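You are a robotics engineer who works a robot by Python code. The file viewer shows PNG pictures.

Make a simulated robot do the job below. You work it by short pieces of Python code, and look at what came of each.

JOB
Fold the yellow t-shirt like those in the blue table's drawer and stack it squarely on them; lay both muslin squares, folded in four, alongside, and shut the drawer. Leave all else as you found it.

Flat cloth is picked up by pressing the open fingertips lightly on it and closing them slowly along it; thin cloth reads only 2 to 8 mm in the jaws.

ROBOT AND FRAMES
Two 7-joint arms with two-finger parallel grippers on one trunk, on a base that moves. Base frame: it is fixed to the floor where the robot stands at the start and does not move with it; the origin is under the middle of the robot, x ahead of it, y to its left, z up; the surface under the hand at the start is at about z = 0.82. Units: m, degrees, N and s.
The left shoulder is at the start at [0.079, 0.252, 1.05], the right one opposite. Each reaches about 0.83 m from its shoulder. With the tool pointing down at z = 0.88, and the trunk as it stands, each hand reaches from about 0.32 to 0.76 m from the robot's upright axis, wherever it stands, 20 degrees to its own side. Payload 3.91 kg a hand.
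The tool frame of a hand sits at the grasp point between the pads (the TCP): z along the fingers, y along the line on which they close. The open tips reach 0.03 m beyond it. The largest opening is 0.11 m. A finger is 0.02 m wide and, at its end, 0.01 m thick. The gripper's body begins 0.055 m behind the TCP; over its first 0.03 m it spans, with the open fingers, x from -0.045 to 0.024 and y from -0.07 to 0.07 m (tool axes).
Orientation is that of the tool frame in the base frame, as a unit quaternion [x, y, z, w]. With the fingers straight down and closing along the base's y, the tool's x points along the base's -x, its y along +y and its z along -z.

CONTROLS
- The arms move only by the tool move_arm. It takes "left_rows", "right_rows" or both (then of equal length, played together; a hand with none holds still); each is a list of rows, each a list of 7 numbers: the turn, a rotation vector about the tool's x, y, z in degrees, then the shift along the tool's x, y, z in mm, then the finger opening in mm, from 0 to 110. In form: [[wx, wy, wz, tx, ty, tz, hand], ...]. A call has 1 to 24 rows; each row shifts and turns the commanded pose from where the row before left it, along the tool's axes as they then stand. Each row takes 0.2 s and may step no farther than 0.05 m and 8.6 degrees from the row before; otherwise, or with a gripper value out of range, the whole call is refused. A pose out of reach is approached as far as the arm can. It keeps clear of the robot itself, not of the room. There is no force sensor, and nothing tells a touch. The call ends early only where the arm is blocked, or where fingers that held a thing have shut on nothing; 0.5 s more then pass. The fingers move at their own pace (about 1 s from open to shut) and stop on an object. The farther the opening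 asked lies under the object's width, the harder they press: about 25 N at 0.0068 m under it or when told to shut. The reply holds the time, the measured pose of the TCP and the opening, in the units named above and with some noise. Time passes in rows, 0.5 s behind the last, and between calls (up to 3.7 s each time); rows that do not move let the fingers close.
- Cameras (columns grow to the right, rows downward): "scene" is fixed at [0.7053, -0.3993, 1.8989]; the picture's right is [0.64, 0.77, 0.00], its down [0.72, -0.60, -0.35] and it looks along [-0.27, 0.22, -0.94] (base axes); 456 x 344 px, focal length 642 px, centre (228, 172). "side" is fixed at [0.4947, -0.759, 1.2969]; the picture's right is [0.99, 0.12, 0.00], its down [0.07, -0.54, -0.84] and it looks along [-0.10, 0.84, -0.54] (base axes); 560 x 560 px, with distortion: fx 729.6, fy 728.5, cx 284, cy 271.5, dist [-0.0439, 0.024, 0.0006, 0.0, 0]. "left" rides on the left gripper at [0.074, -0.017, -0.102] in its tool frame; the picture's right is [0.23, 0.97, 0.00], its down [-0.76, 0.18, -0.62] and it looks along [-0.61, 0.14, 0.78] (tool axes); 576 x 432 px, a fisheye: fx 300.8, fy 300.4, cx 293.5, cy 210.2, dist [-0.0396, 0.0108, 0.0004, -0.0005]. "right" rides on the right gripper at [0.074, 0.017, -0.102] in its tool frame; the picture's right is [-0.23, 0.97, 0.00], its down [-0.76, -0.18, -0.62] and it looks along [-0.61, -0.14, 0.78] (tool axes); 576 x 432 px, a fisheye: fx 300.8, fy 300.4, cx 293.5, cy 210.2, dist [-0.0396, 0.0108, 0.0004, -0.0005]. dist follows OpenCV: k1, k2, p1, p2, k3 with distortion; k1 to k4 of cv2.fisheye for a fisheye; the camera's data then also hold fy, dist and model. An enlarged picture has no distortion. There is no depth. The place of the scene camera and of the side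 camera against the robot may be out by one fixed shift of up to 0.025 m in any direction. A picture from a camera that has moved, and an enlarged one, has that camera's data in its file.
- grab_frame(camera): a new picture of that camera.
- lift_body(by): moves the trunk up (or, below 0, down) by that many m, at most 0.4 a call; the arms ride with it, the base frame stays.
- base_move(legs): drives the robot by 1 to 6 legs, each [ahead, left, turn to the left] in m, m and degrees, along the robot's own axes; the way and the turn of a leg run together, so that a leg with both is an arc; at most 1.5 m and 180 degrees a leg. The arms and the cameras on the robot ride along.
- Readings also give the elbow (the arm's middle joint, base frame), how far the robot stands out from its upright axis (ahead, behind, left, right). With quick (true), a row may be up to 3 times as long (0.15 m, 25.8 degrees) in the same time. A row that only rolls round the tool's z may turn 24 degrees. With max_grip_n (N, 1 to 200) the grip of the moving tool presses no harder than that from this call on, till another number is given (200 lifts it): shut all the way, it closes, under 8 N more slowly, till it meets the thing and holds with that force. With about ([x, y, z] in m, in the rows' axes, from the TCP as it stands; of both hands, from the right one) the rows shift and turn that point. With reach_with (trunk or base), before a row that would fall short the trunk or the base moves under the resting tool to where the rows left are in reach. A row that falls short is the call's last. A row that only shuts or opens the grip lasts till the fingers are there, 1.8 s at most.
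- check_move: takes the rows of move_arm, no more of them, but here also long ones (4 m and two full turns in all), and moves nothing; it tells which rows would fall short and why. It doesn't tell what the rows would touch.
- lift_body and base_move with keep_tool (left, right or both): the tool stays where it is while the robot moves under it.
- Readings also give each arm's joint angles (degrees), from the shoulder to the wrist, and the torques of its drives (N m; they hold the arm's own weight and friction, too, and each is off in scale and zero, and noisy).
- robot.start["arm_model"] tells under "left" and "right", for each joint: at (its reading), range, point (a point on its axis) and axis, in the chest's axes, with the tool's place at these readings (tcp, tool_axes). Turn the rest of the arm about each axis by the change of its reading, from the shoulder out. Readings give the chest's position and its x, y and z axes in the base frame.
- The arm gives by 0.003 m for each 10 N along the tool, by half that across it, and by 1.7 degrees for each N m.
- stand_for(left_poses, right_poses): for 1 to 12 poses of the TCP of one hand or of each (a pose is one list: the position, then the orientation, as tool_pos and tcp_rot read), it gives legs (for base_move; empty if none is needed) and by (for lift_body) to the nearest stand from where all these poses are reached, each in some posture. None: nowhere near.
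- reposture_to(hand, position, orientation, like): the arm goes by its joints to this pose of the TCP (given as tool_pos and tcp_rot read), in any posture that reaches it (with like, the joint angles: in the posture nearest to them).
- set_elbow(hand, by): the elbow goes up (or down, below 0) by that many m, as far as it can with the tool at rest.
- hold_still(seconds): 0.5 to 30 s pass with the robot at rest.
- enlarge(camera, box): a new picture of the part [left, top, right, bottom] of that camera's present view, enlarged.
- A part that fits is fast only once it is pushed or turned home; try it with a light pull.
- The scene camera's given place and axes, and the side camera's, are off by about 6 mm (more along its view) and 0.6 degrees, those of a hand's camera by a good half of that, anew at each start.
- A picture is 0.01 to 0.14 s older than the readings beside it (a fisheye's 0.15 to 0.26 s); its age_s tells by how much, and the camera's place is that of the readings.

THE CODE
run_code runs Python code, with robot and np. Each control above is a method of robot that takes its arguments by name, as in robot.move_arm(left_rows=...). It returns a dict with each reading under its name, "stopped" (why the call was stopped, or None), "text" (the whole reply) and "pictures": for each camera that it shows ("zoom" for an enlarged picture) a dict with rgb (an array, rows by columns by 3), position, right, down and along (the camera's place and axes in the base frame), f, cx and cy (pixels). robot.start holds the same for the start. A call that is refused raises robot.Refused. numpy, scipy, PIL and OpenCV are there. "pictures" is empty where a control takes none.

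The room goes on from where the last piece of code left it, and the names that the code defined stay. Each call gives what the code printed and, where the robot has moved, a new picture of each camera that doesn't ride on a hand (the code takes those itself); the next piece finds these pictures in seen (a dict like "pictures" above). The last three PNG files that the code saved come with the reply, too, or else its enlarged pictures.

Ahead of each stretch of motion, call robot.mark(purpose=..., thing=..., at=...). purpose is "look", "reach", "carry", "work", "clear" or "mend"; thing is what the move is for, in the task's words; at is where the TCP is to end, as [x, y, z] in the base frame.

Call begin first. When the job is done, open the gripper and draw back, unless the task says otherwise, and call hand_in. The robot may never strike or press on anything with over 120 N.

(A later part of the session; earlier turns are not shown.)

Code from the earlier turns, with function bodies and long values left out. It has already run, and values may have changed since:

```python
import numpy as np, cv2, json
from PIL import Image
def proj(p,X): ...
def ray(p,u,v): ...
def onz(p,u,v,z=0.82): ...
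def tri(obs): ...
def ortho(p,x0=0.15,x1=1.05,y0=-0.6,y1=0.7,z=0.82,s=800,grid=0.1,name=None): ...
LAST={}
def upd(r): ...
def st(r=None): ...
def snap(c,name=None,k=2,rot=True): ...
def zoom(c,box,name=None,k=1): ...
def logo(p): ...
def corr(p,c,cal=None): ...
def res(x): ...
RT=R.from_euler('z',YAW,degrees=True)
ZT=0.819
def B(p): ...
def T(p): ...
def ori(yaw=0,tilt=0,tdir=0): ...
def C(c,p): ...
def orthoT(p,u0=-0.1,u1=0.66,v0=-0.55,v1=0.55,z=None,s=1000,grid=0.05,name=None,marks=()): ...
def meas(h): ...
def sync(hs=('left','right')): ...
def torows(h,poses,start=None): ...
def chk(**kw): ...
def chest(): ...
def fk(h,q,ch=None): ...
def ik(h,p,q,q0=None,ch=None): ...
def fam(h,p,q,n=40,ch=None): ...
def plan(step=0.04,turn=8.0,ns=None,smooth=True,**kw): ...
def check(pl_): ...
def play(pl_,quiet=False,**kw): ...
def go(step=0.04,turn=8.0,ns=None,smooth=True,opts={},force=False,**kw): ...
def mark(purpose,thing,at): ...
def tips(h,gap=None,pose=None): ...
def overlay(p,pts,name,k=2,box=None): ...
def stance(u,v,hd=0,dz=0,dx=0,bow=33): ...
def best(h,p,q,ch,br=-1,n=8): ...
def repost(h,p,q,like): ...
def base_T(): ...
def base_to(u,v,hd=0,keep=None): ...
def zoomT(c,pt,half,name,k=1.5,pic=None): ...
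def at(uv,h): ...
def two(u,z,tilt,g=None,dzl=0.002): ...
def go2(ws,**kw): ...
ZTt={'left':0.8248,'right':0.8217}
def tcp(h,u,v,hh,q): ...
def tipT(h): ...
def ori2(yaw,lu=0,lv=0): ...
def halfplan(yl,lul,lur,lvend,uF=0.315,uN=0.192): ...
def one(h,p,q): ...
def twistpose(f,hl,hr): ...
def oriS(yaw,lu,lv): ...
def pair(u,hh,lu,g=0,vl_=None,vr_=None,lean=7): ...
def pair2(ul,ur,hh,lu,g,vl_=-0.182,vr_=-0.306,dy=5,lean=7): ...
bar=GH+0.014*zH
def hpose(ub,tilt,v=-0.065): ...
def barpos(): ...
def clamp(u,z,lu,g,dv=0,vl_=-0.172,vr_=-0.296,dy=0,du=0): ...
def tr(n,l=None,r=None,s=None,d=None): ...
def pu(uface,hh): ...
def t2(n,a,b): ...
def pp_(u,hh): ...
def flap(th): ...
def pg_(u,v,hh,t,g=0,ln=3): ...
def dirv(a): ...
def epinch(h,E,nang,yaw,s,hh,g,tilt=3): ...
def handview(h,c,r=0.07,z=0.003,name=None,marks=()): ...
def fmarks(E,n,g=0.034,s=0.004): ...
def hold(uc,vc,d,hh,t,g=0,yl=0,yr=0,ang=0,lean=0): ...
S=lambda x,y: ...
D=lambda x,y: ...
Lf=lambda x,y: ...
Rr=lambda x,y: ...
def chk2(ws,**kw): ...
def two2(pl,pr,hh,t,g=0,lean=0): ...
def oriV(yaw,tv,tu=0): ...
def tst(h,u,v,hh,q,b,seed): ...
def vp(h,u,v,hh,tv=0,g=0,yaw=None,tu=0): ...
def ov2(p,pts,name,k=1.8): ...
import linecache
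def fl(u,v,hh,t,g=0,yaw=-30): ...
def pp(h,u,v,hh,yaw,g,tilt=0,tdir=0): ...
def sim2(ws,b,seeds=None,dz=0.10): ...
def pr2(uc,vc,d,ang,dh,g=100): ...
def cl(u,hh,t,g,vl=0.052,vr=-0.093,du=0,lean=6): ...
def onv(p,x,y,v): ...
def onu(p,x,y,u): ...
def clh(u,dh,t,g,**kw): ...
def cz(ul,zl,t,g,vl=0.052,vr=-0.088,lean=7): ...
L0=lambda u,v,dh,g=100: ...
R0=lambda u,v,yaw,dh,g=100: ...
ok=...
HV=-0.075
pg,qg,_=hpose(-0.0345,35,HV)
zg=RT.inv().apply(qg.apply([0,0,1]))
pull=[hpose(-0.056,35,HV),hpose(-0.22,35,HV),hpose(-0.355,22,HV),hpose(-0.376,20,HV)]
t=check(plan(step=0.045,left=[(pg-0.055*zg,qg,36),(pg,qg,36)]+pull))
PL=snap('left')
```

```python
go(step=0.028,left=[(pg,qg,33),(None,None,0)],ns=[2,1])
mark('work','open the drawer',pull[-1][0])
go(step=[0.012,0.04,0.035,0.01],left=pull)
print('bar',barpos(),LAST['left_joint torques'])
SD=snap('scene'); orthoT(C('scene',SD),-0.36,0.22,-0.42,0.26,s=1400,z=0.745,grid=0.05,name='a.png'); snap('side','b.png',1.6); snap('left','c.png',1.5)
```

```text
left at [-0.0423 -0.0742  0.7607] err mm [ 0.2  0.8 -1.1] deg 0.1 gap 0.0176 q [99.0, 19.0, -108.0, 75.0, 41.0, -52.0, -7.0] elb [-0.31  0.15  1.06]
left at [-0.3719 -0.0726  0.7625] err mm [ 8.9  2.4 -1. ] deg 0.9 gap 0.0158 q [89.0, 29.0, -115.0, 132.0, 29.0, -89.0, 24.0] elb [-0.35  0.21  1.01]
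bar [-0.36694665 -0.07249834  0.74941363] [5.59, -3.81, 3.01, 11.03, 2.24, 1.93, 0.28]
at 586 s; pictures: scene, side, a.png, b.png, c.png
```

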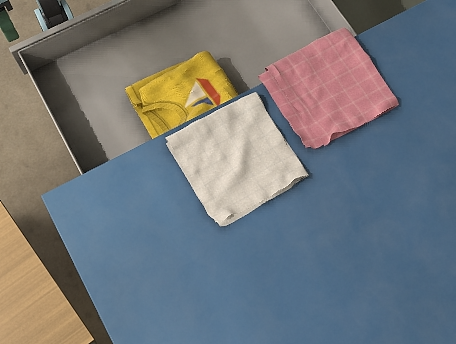

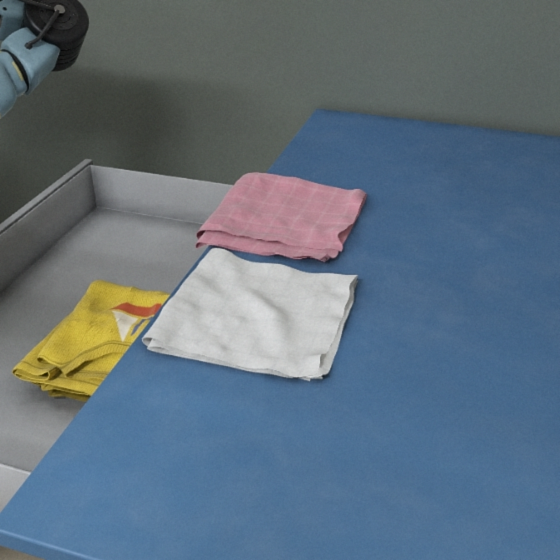

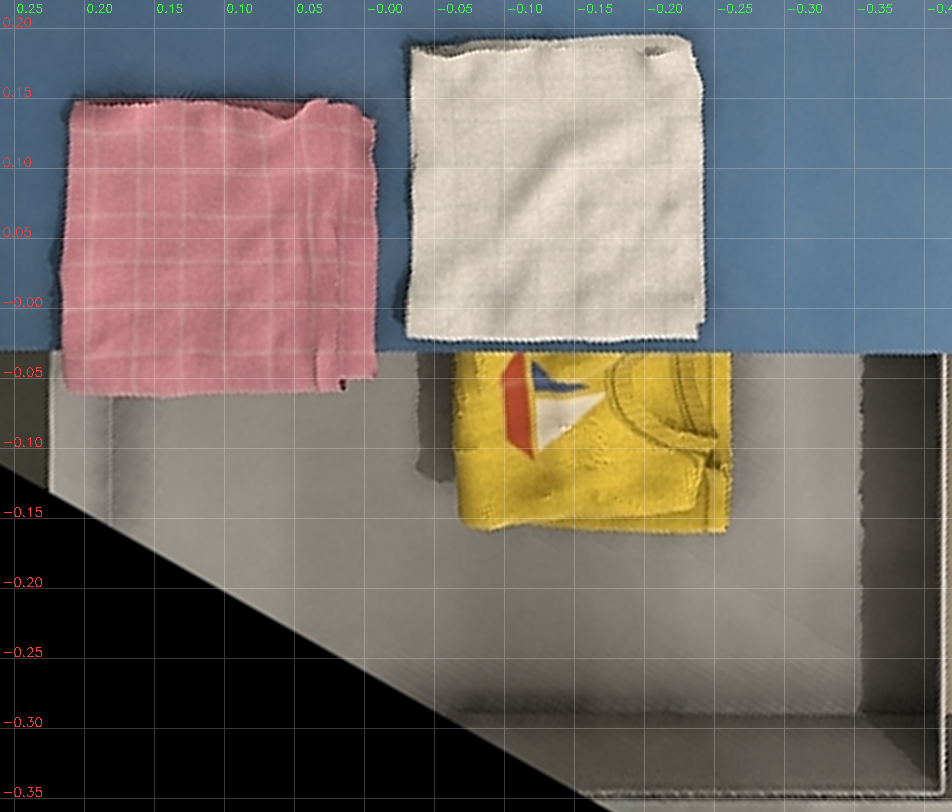

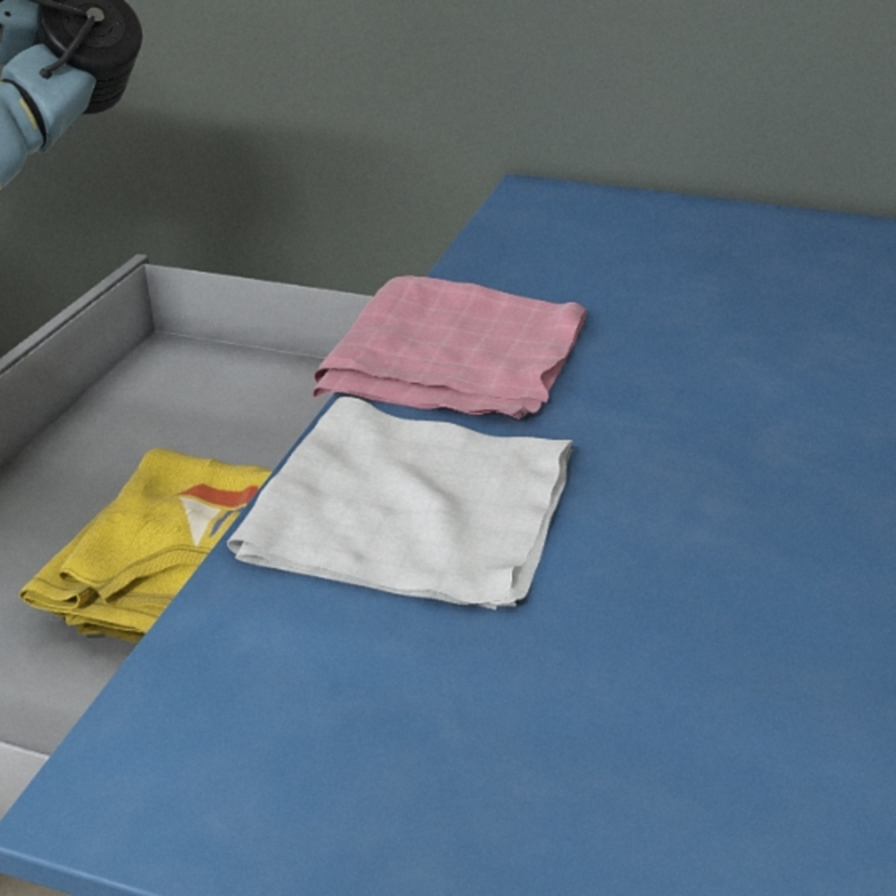

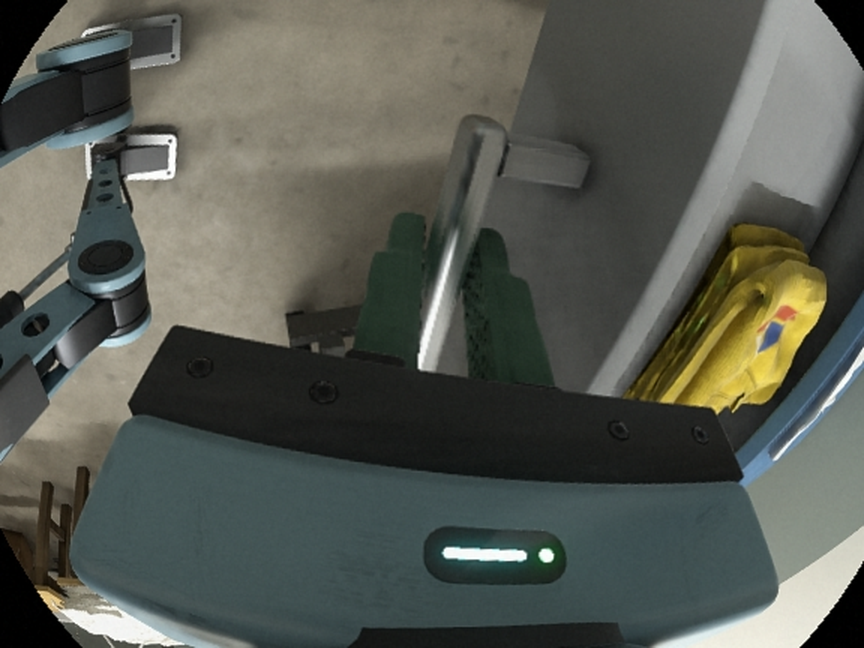

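```python
def lz(u,z,t,g,v=0.072,yaw=-90):
    q=oriS(yaw,t,0); return (tcp('left',u,v,z-ZTt['left'],q),q,g)
def panel(u,z,t): return round((u+0.32)*np.cos(np.radians(t))-(0.797-z)*np.sin(np.radians(t)),3)
p_,q_,_=hpose(-0.368,20,HV)
Lw=[(p_,q_,0),(p_,q_,32),([-0.378,-0.077,0.815],ori(-90,13),34),([-0.365,-0.07,0.865],ori(-90,11),38),lz(-0.22,0.885,36,42,0.01),lz(-0.10,0.84,62,44),lz(-0.055,0.822,72,44)]
tr=[lz(-0.003,0.815,75,44),lz(-0.003,0.82,75,0),lz(-0.05,0.812,66,0),lz(-0.12,0.778,48,0),lz(-0.185,0.735,29,0),lz(-0.19,0.722,26,0)]
print([panel(*a) for a in((-0.055,0.822,72),(-0.05,0.812,66),(-0.12,0.778,48),(-0.185,0.735,29),(-0.19,0.722,26))])
t=check(plan(step=0.045,left=Lw+tr)); print(t)
if 'every' in t:
    mark('clear','drawer handle',[-0.365,-0.07,0.865])
    go(step=[0.015,0.02,0.03],left=Lw[:3],ns=[1,1,2])
    mark('reach','pink muslin square',tr[0][0])
    go(step=[0.035,0.04,0.04,0.025],left=Lw[3:])
    snap('left','a.png',1.6); ZL=zoom('left',[190,40,390,240],'b.png',1.4); ZD=zoom('side',[130,130,290,290],'c.png',1.5)
```

```text
[np.float64(0.106), np.float64(0.124), np.float64(0.12), np.float64(0.088), np.float64(0.084)]
every row is in reach
left at [-0.3781 -0.0764  0.8149] err mm [-0.1  0.6 -0.1] deg 0.1 gap 0.0349 q [95.0, 31.0, -108.0, 137.0, 46.0, -89.0, 22.0] elb [-0.34  0.22  1.05]
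left at [-0.0834  0.0721  0.831 ] err mm [ 0.2  0.1 -0.3] deg 0.2 gap 0.0439 q [91.0, 48.0, -107.0, 104.0, -22.0, -60.0, 24.0] elb [-0.4   0.3   1.05]
at 590 s; pictures: scene, side, a.png, b.png, c.png
```

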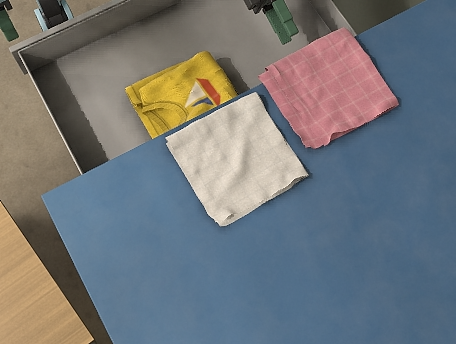

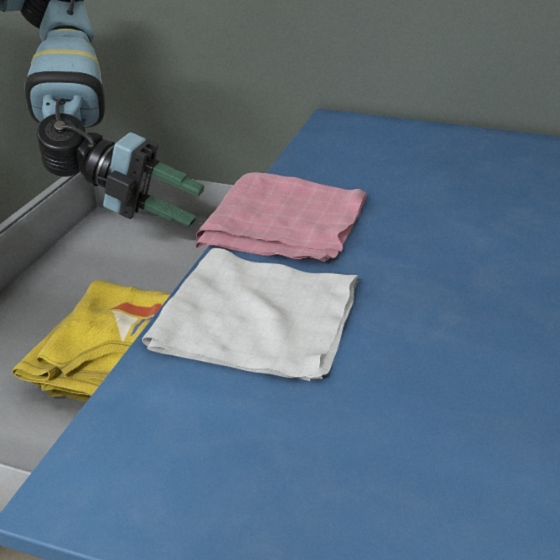

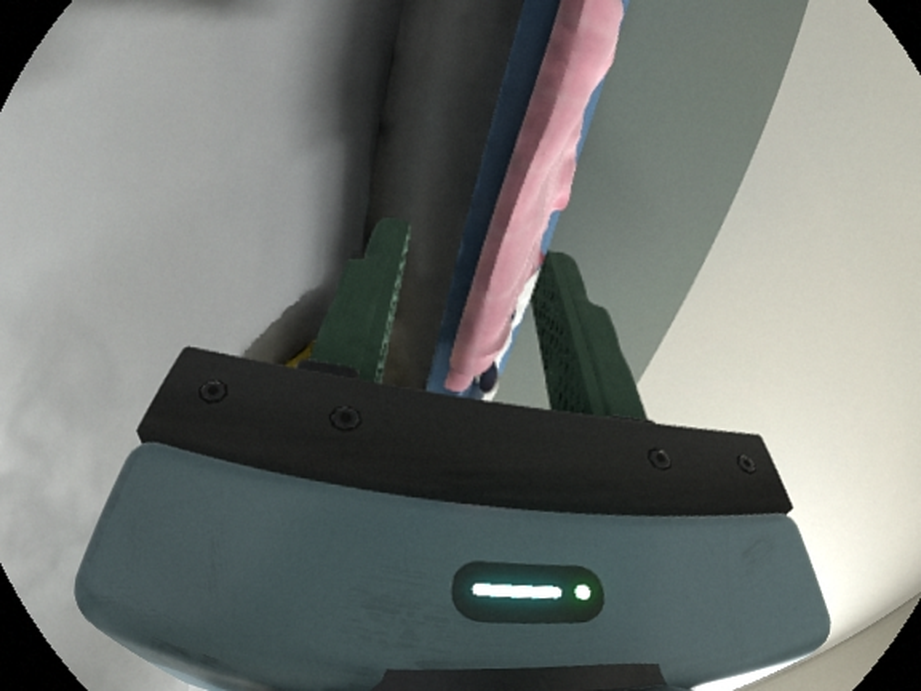

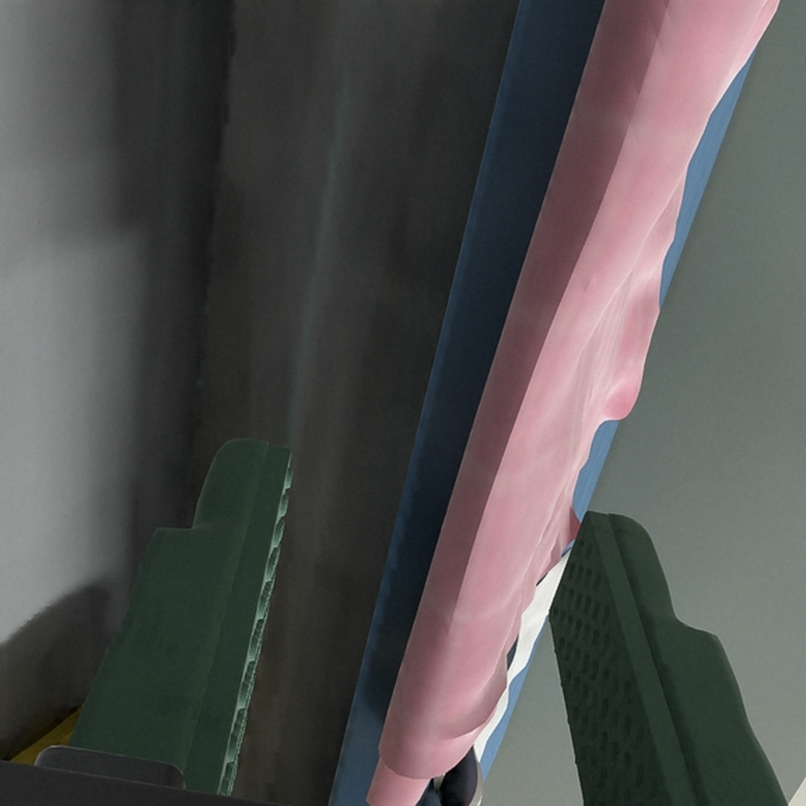

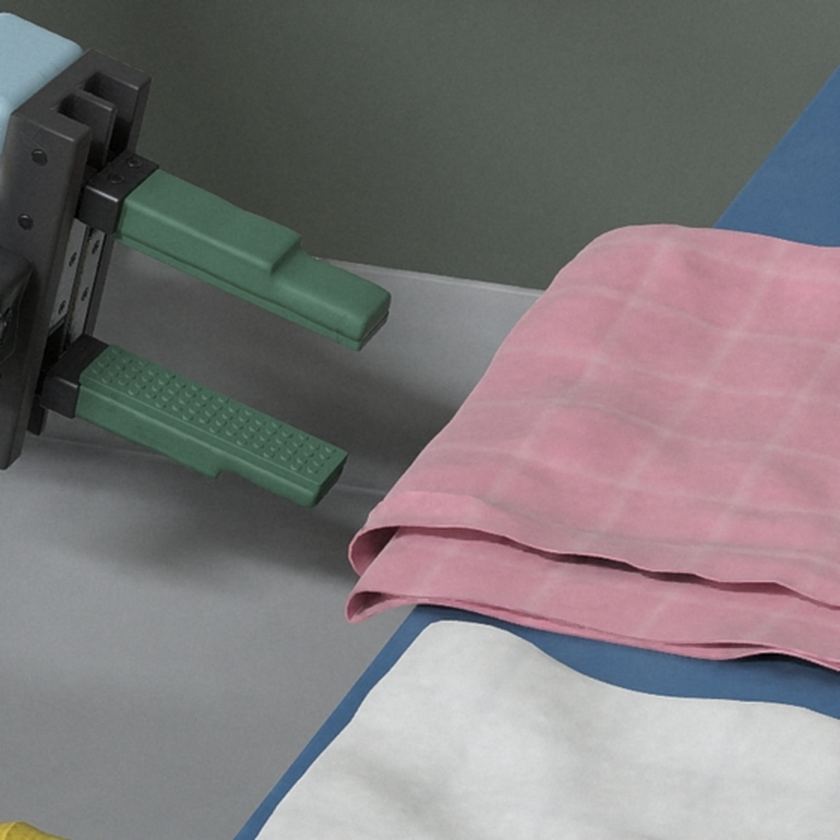

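```python
pl=C('left',ZL)
for z in(0.705,0.709): print([T(onz(pl,x/1.4,y/1.4,z)).round(3) for x,y in((232,30),(215,220),(199,390))])
print('fold lower',onu(pl,490/1.4,420/1.4,-0.02).round(4),'upper',onu(pl,600/1.4,420/1.4,-0.005).round(4),'table lower edge',onu(pl,420/1.4,420/1.4,0).round(4))
ps=C('scene',snap('scene')); pd_=C('side',snap('side'))
orthoT(ps,-0.36,0.0,-0.42,0.26,s=1400,z=0.705,grid=0.05,name='a.png'); orthoT(pd_,-0.36,0.0,-0.12,0.26,s=1800,z=0.705,grid=0.05,name='b.png');
```

```text
[array([0.111, 0.108, 0.705]), array([0.111, 0.059, 0.705]), array([0.112, 0.005, 0.705])]
[array([0.102, 0.109, 0.709]), array([0.103, 0.061, 0.709]), array([0.103, 0.009, 0.709])]
fold lower [-0.02    0.079   0.8216] upper [-0.005   0.0799  0.8387] table lower edge [0.     0.0666 0.8052]
at 590 s; pictures: a.png, b.png
```

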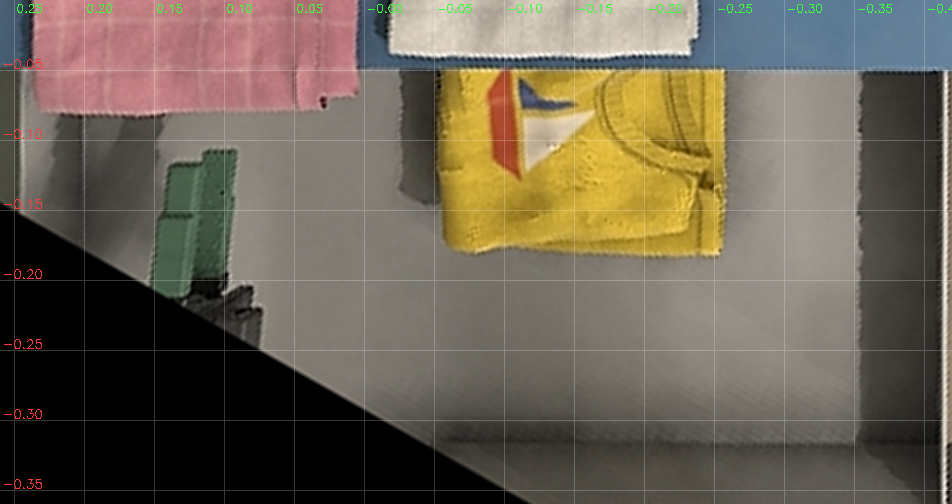

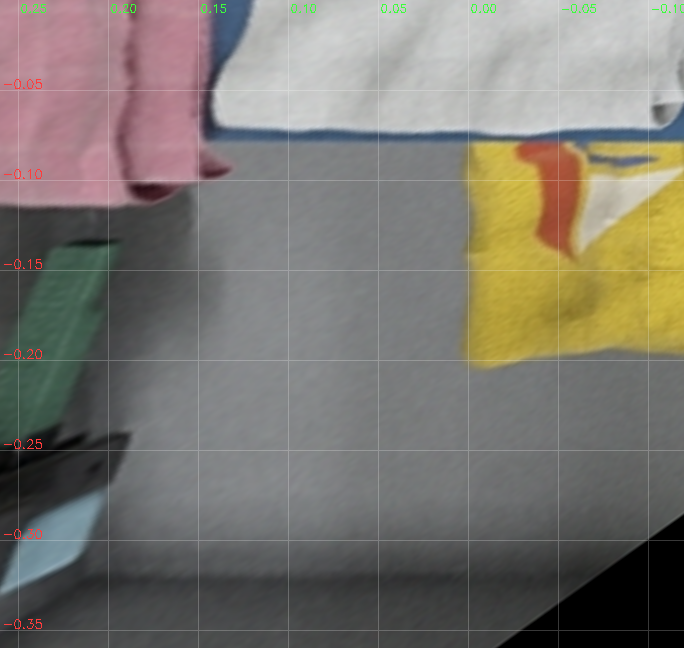

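```python
go(step=[0.02,0.012,0.01,0.01],ns=[0,0,6,1],left=[lz(-0.025,0.826,74,44,0.071),lz(-0.003,0.827,75,42,0.071),lz(-0.003,0.827,75,0,0.071),(None,None,0)])
if LAST['left_finger_gap']>0.0012:
    tr=[lz(-0.04,0.824,68,0,0.071),lz(-0.115,0.792,50,0,0.071),lz(-0.18,0.748,32,0,0.071),lz(-0.192,0.735,28,0,0.071)]
    mark('carry','pink muslin square into the drawer',lz(-0.195,0.722,26,0,0.071)[0])
    go(step=[0.018,0.03,0.03,0.012],left=tr)
snap('left','a.png',1.6); ZD=zoom('side',[30,140,290,340],'c.png',1.6); orthoT(C('scene',snap('scene')),-0.36,0.0,-0.3,0.26,s=1600,z=0.712,grid=0.05,name='b.png');
```

```text
left at [-0.0315  0.0717  0.8349] err mm [0.5 0.7 0.1] deg 0.1 gap 0.0032 q [91.0, 43.0, -104.0, 92.0, -23.0, -54.0, 25.0] elb [-0.38  0.28  1.04]
left at [-0.2061  0.071   0.7617] err mm [-0.1  0.   0.2] deg 0.1 gap 0.0032 q [100.0, 52.0, -115.0, 115.0, 31.0, -58.0, -1.0] elb [-0.4   0.32  1.09]
at 596 s; pictures: scene, side, a.png, c.png, b.png
```

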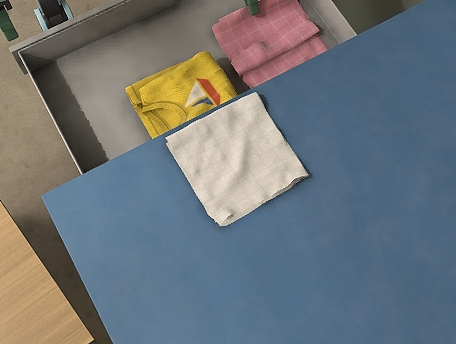

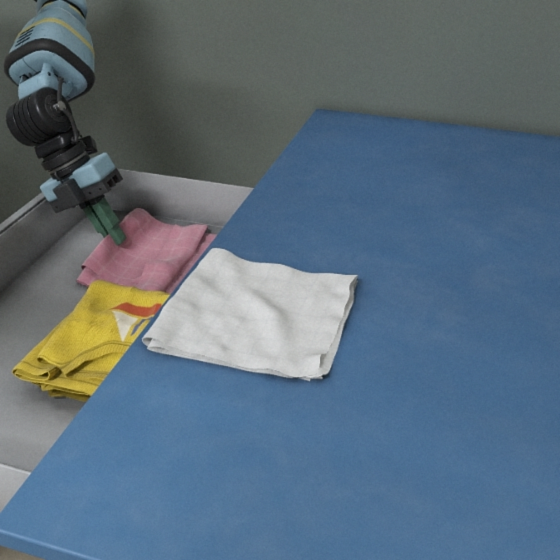

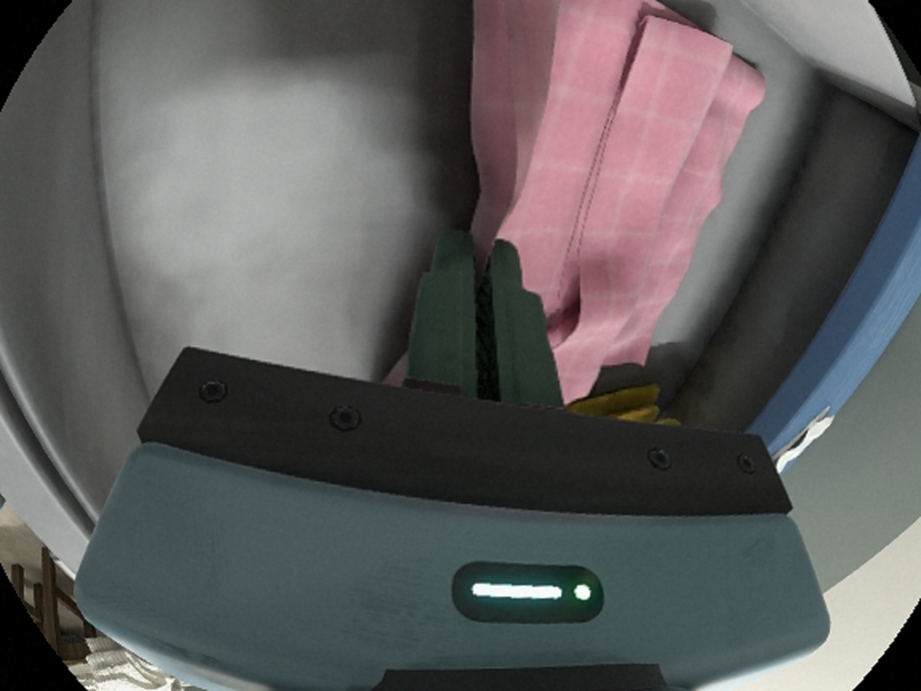

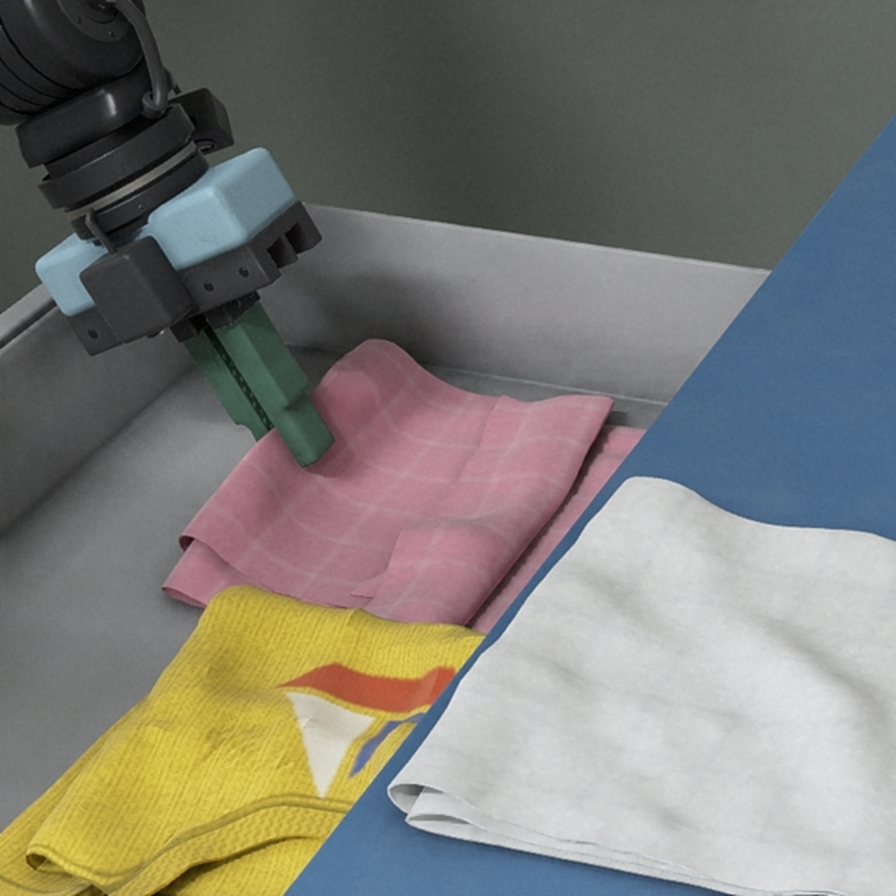

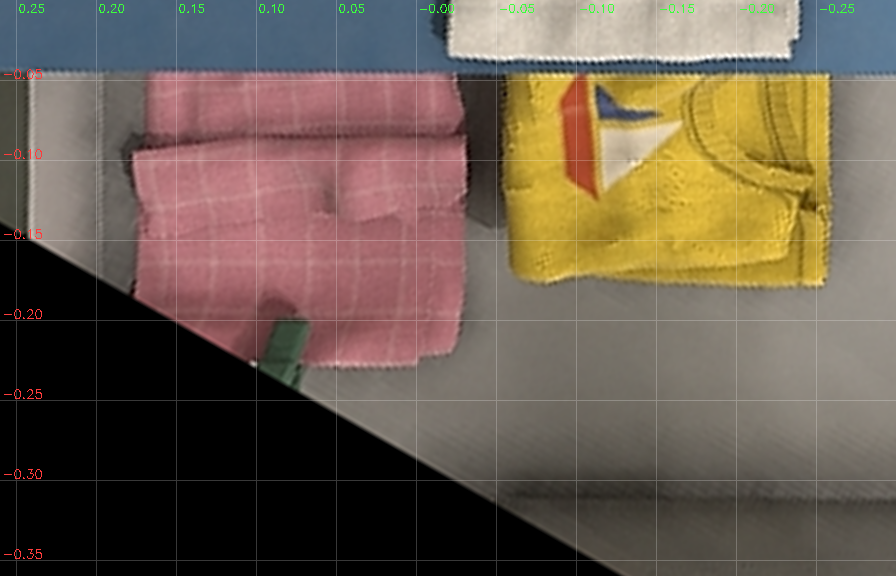

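```python
mark('mend','pink muslin square: let the flipped end fall open',lz(-0.065,0.90,12,0,0.071)[0])
go(step=[0.025,0.03,0.025],left=[lz(-0.17,0.79,24,0,0.071),lz(-0.11,0.865,17,0,0.071),lz(-0.07,0.90,12,0,0.071)])
snap('left','a.png',1.6); ZD=zoom('side',[70,90,330,340],'c.png',1.6); zoom('scene',[200,0,370,130],'b.png',2)
```

```text
left at [-0.0763  0.0713  0.9291] err mm [-0.1  0.3 -0.2] deg 0.4 gap 0.0032 q [120.0, 41.0, -106.0, 87.0, 86.0, -70.0, -42.0] elb [-0.35  0.27  1.18]
at 600 s; pictures: scene, side, a.png, c.png, b.png
```

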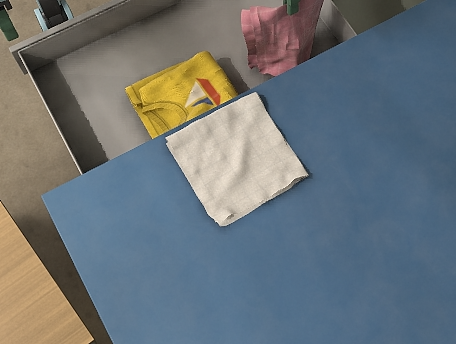

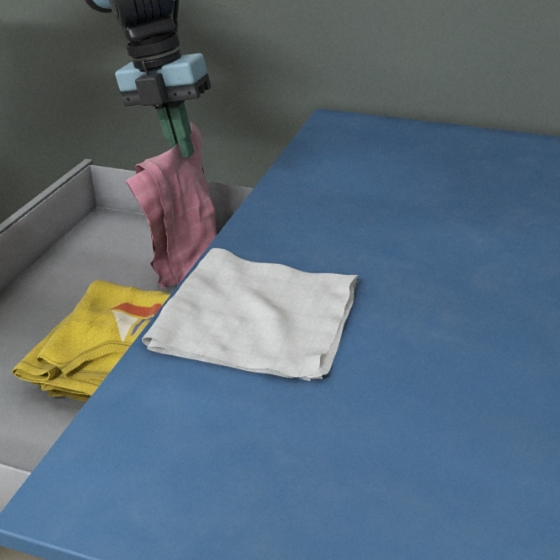

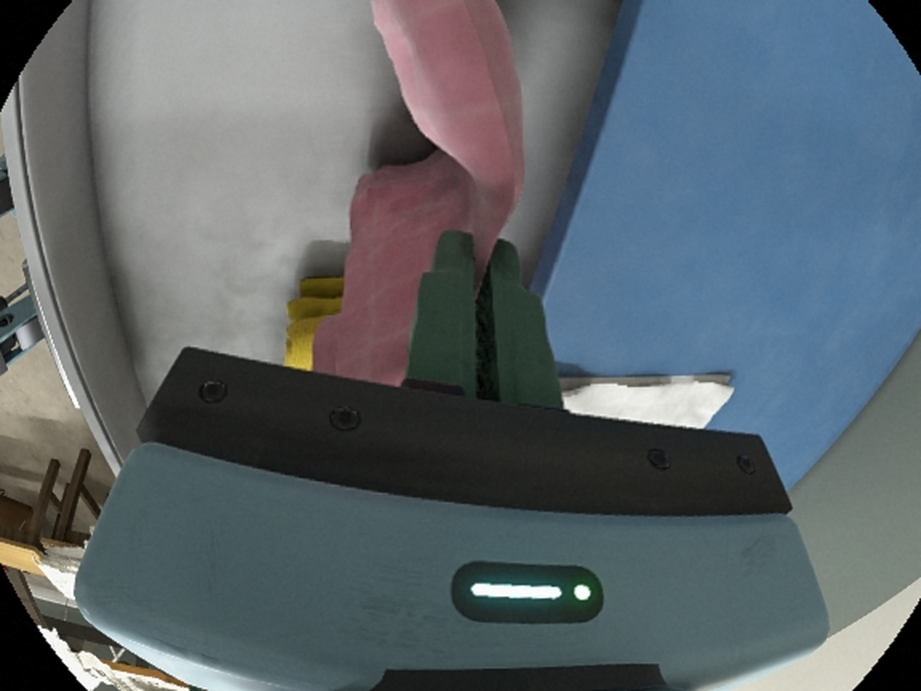

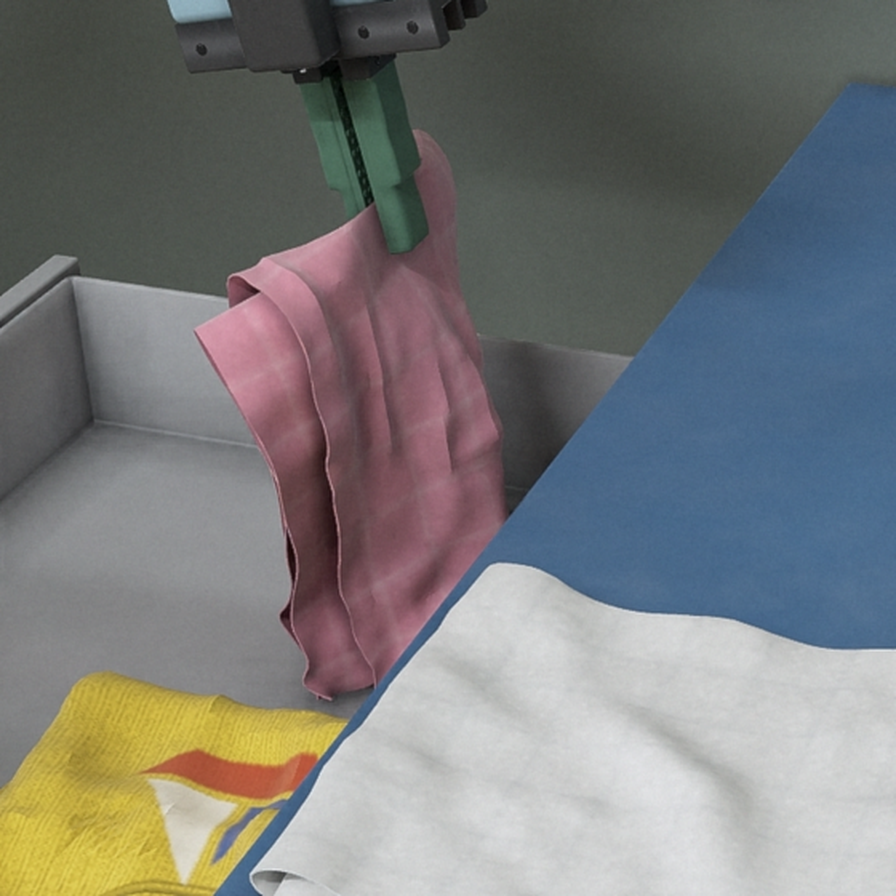

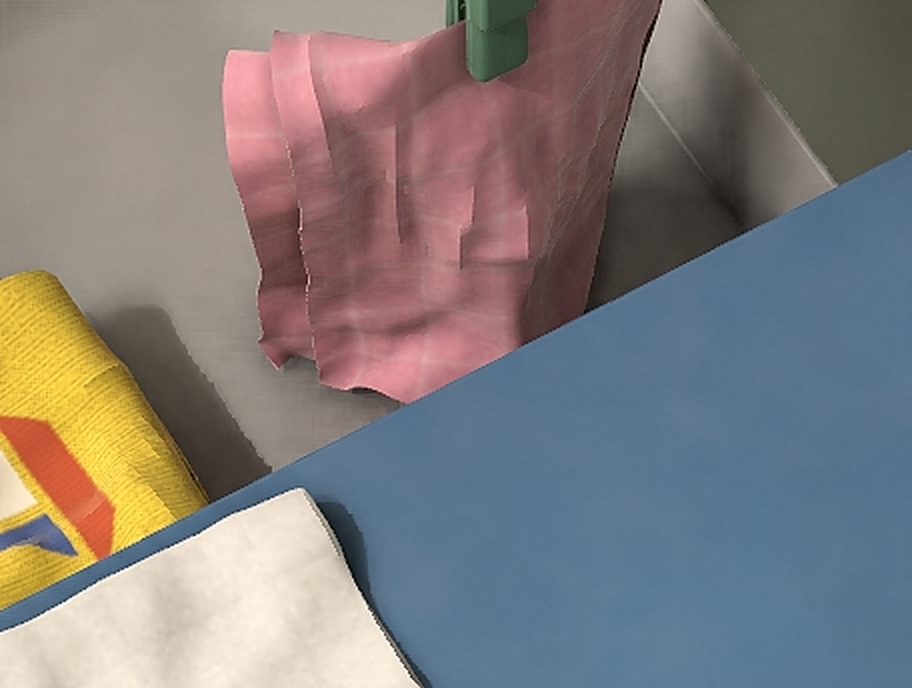

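```python
mark('carry','pink muslin square into the drawer',lz(-0.21,0.722,20,0,0.071)[0])
go(step=[0.02,0.025,0.022,0.012],left=[lz(-0.115,0.878,16,0,0.071),lz(-0.175,0.815,20,0,0.071),lz(-0.205,0.76,21,0,0.071),lz(-0.21,0.738,20,0,0.071)])
snap('left','a.png',1.6); ZD=zoom('side',[30,140,290,340],'c.png',1.6); orthoT(C('scene',snap('scene')),-0.36,0.0,-0.3,0.26,s=1600,z=0.712,grid=0.05,name='b.png');
```

```text
left at [-0.2202  0.0711  0.7656] err mm [ 0.1  0.1 -0.6] deg 0.2 gap 0.0032 q [105.0, 52.0, -116.0, 116.0, 44.0, -58.0, -7.0] elb [-0.39  0.32  1.1 ]
at 602 s; pictures: scene, side, a.png, c.png, b.png
```

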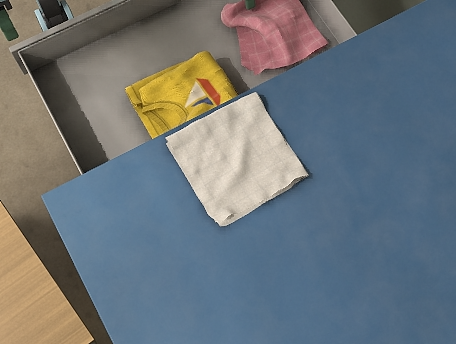

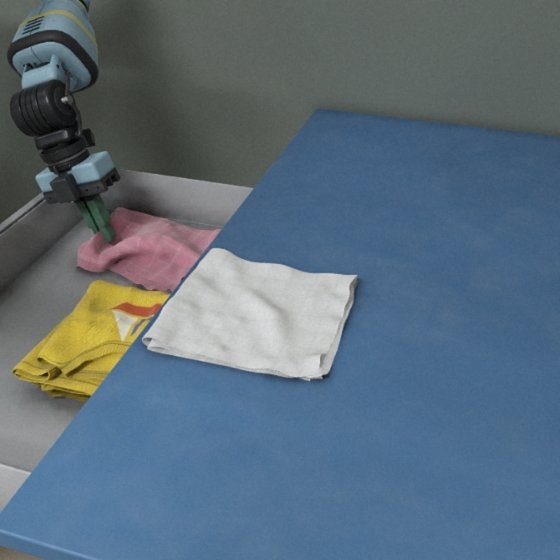

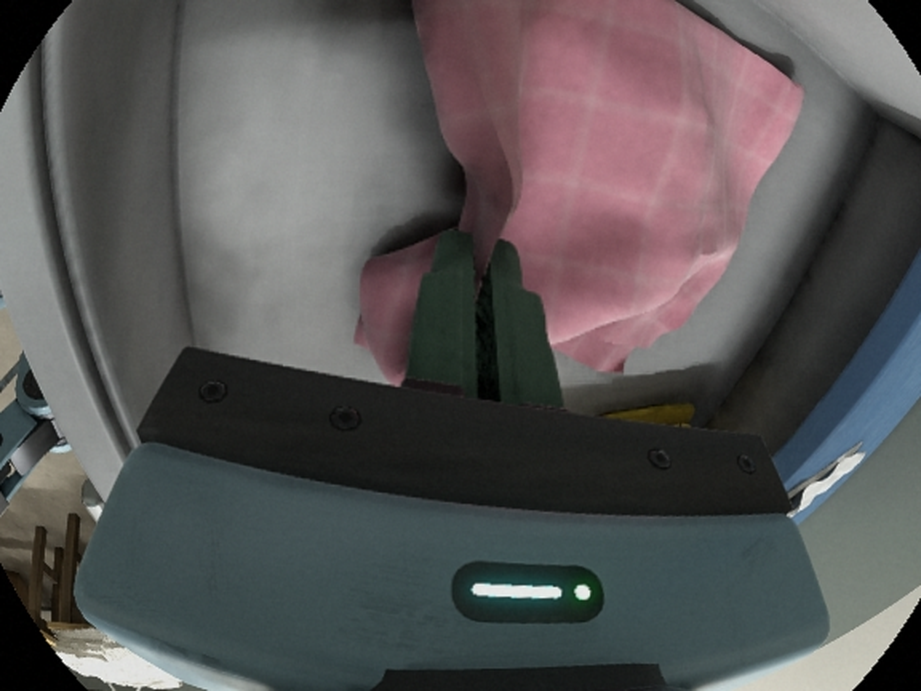

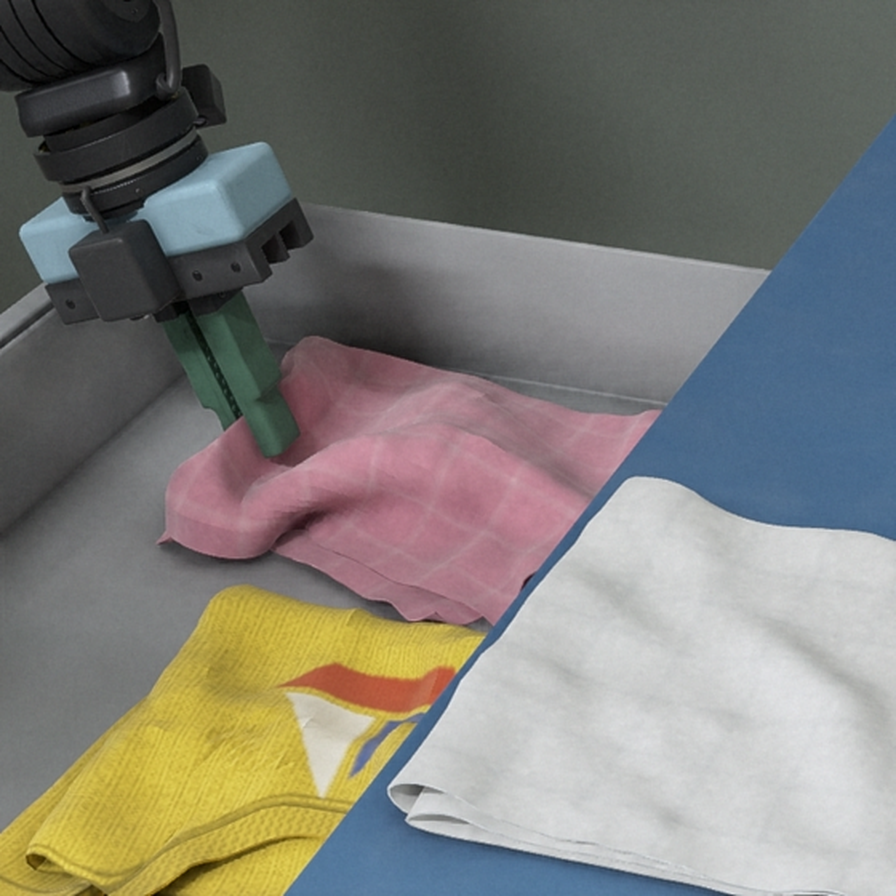

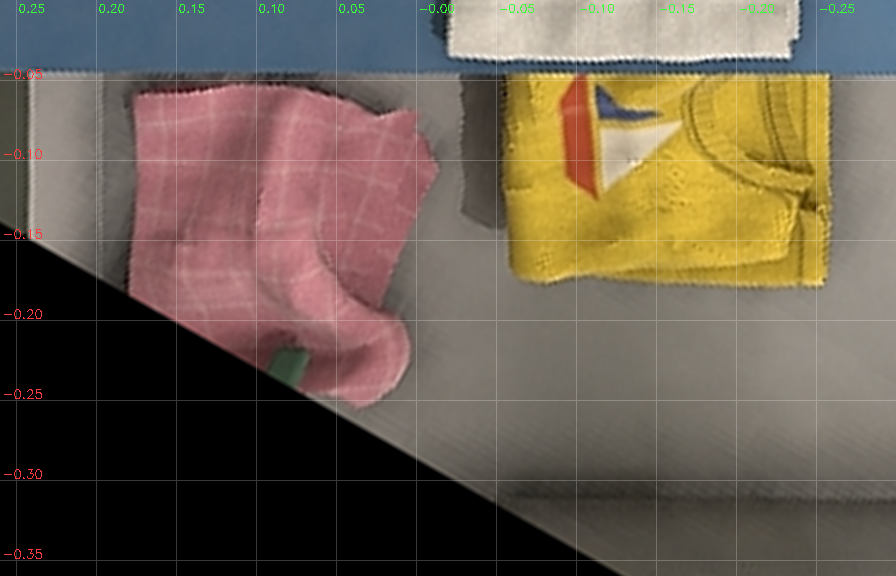

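```python
ZD=zoom('side',[65,195,205,300],'a.png',1.8); ZS=zoom('scene',[210,0,340,90],'b.png',2.2); ZL=zoom('left',[190,0,530,260],'c.png',1.7)
```

```text
at 602 s; pictures: a.png, b.png, c.png
```

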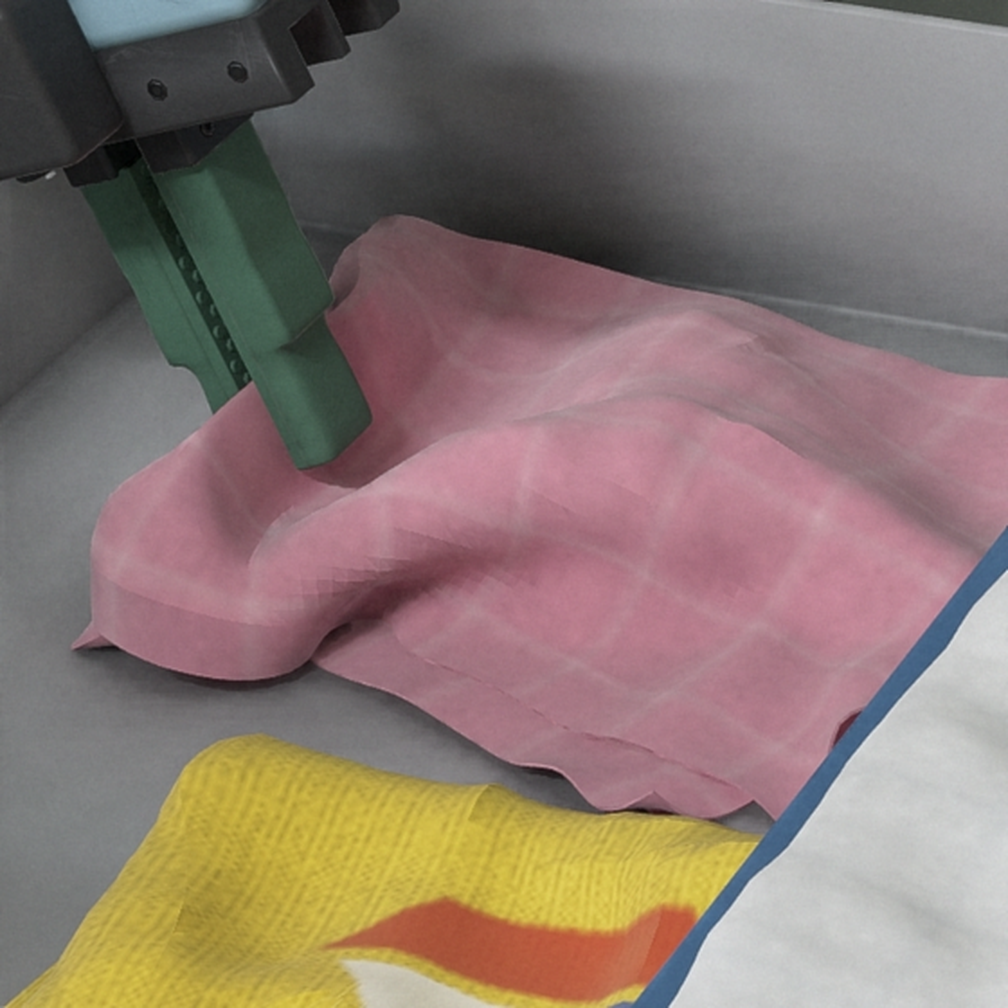

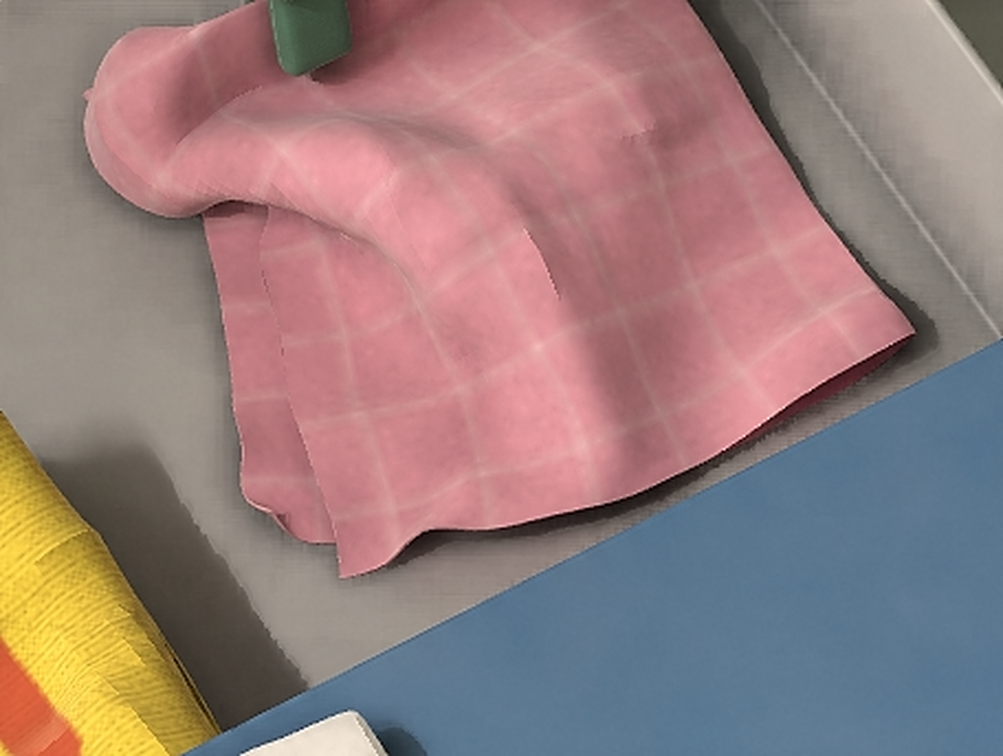

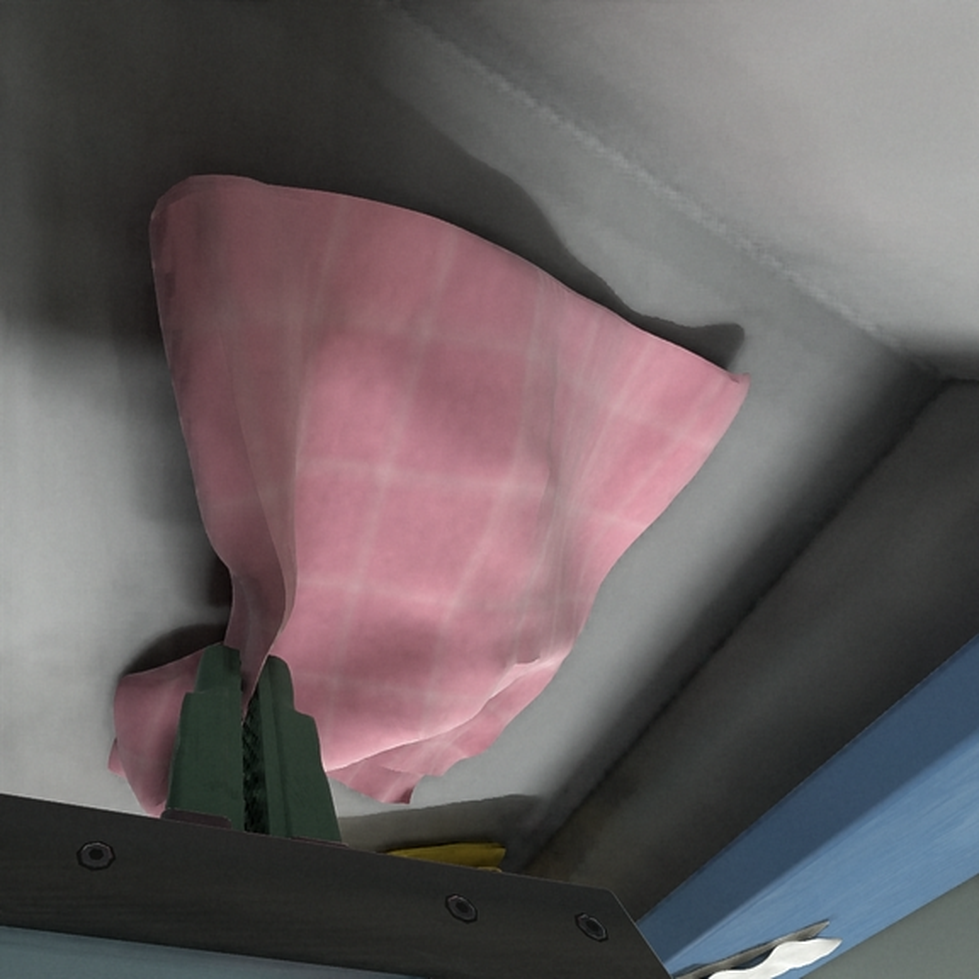

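```python
def lzz(u,v,z,t,ln,g=0,yaw=-90):
    q=oriS(yaw,t,ln); return (tcp('left',u,v,z-ZTt['left'],q),q,g)
mark('mend','pink muslin square: open the curled corner',lzz(-0.225,0.075,0.725,18,-5)[0])
go(step=0.016,left=[lzz(-0.222,0.052,0.778,26,-16)])
ZD=zoom('side',[55,175,205,300],'a.png',1.7); ZS=zoom('scene',[200,0,340,90],'b.png',2.2); snap('left','c.png',1.5)
```

```text
left at [-0.235   0.0605  0.8044] err mm [-0.4  0.3  0.5] deg 0.3 gap 0.0032 q [104.0, 63.0, -114.0, 124.0, 40.0, -43.0, -11.0] elb [-0.45  0.36  1.11]
at 604 s; pictures: scene, side, a.png, b.png, c.png
```

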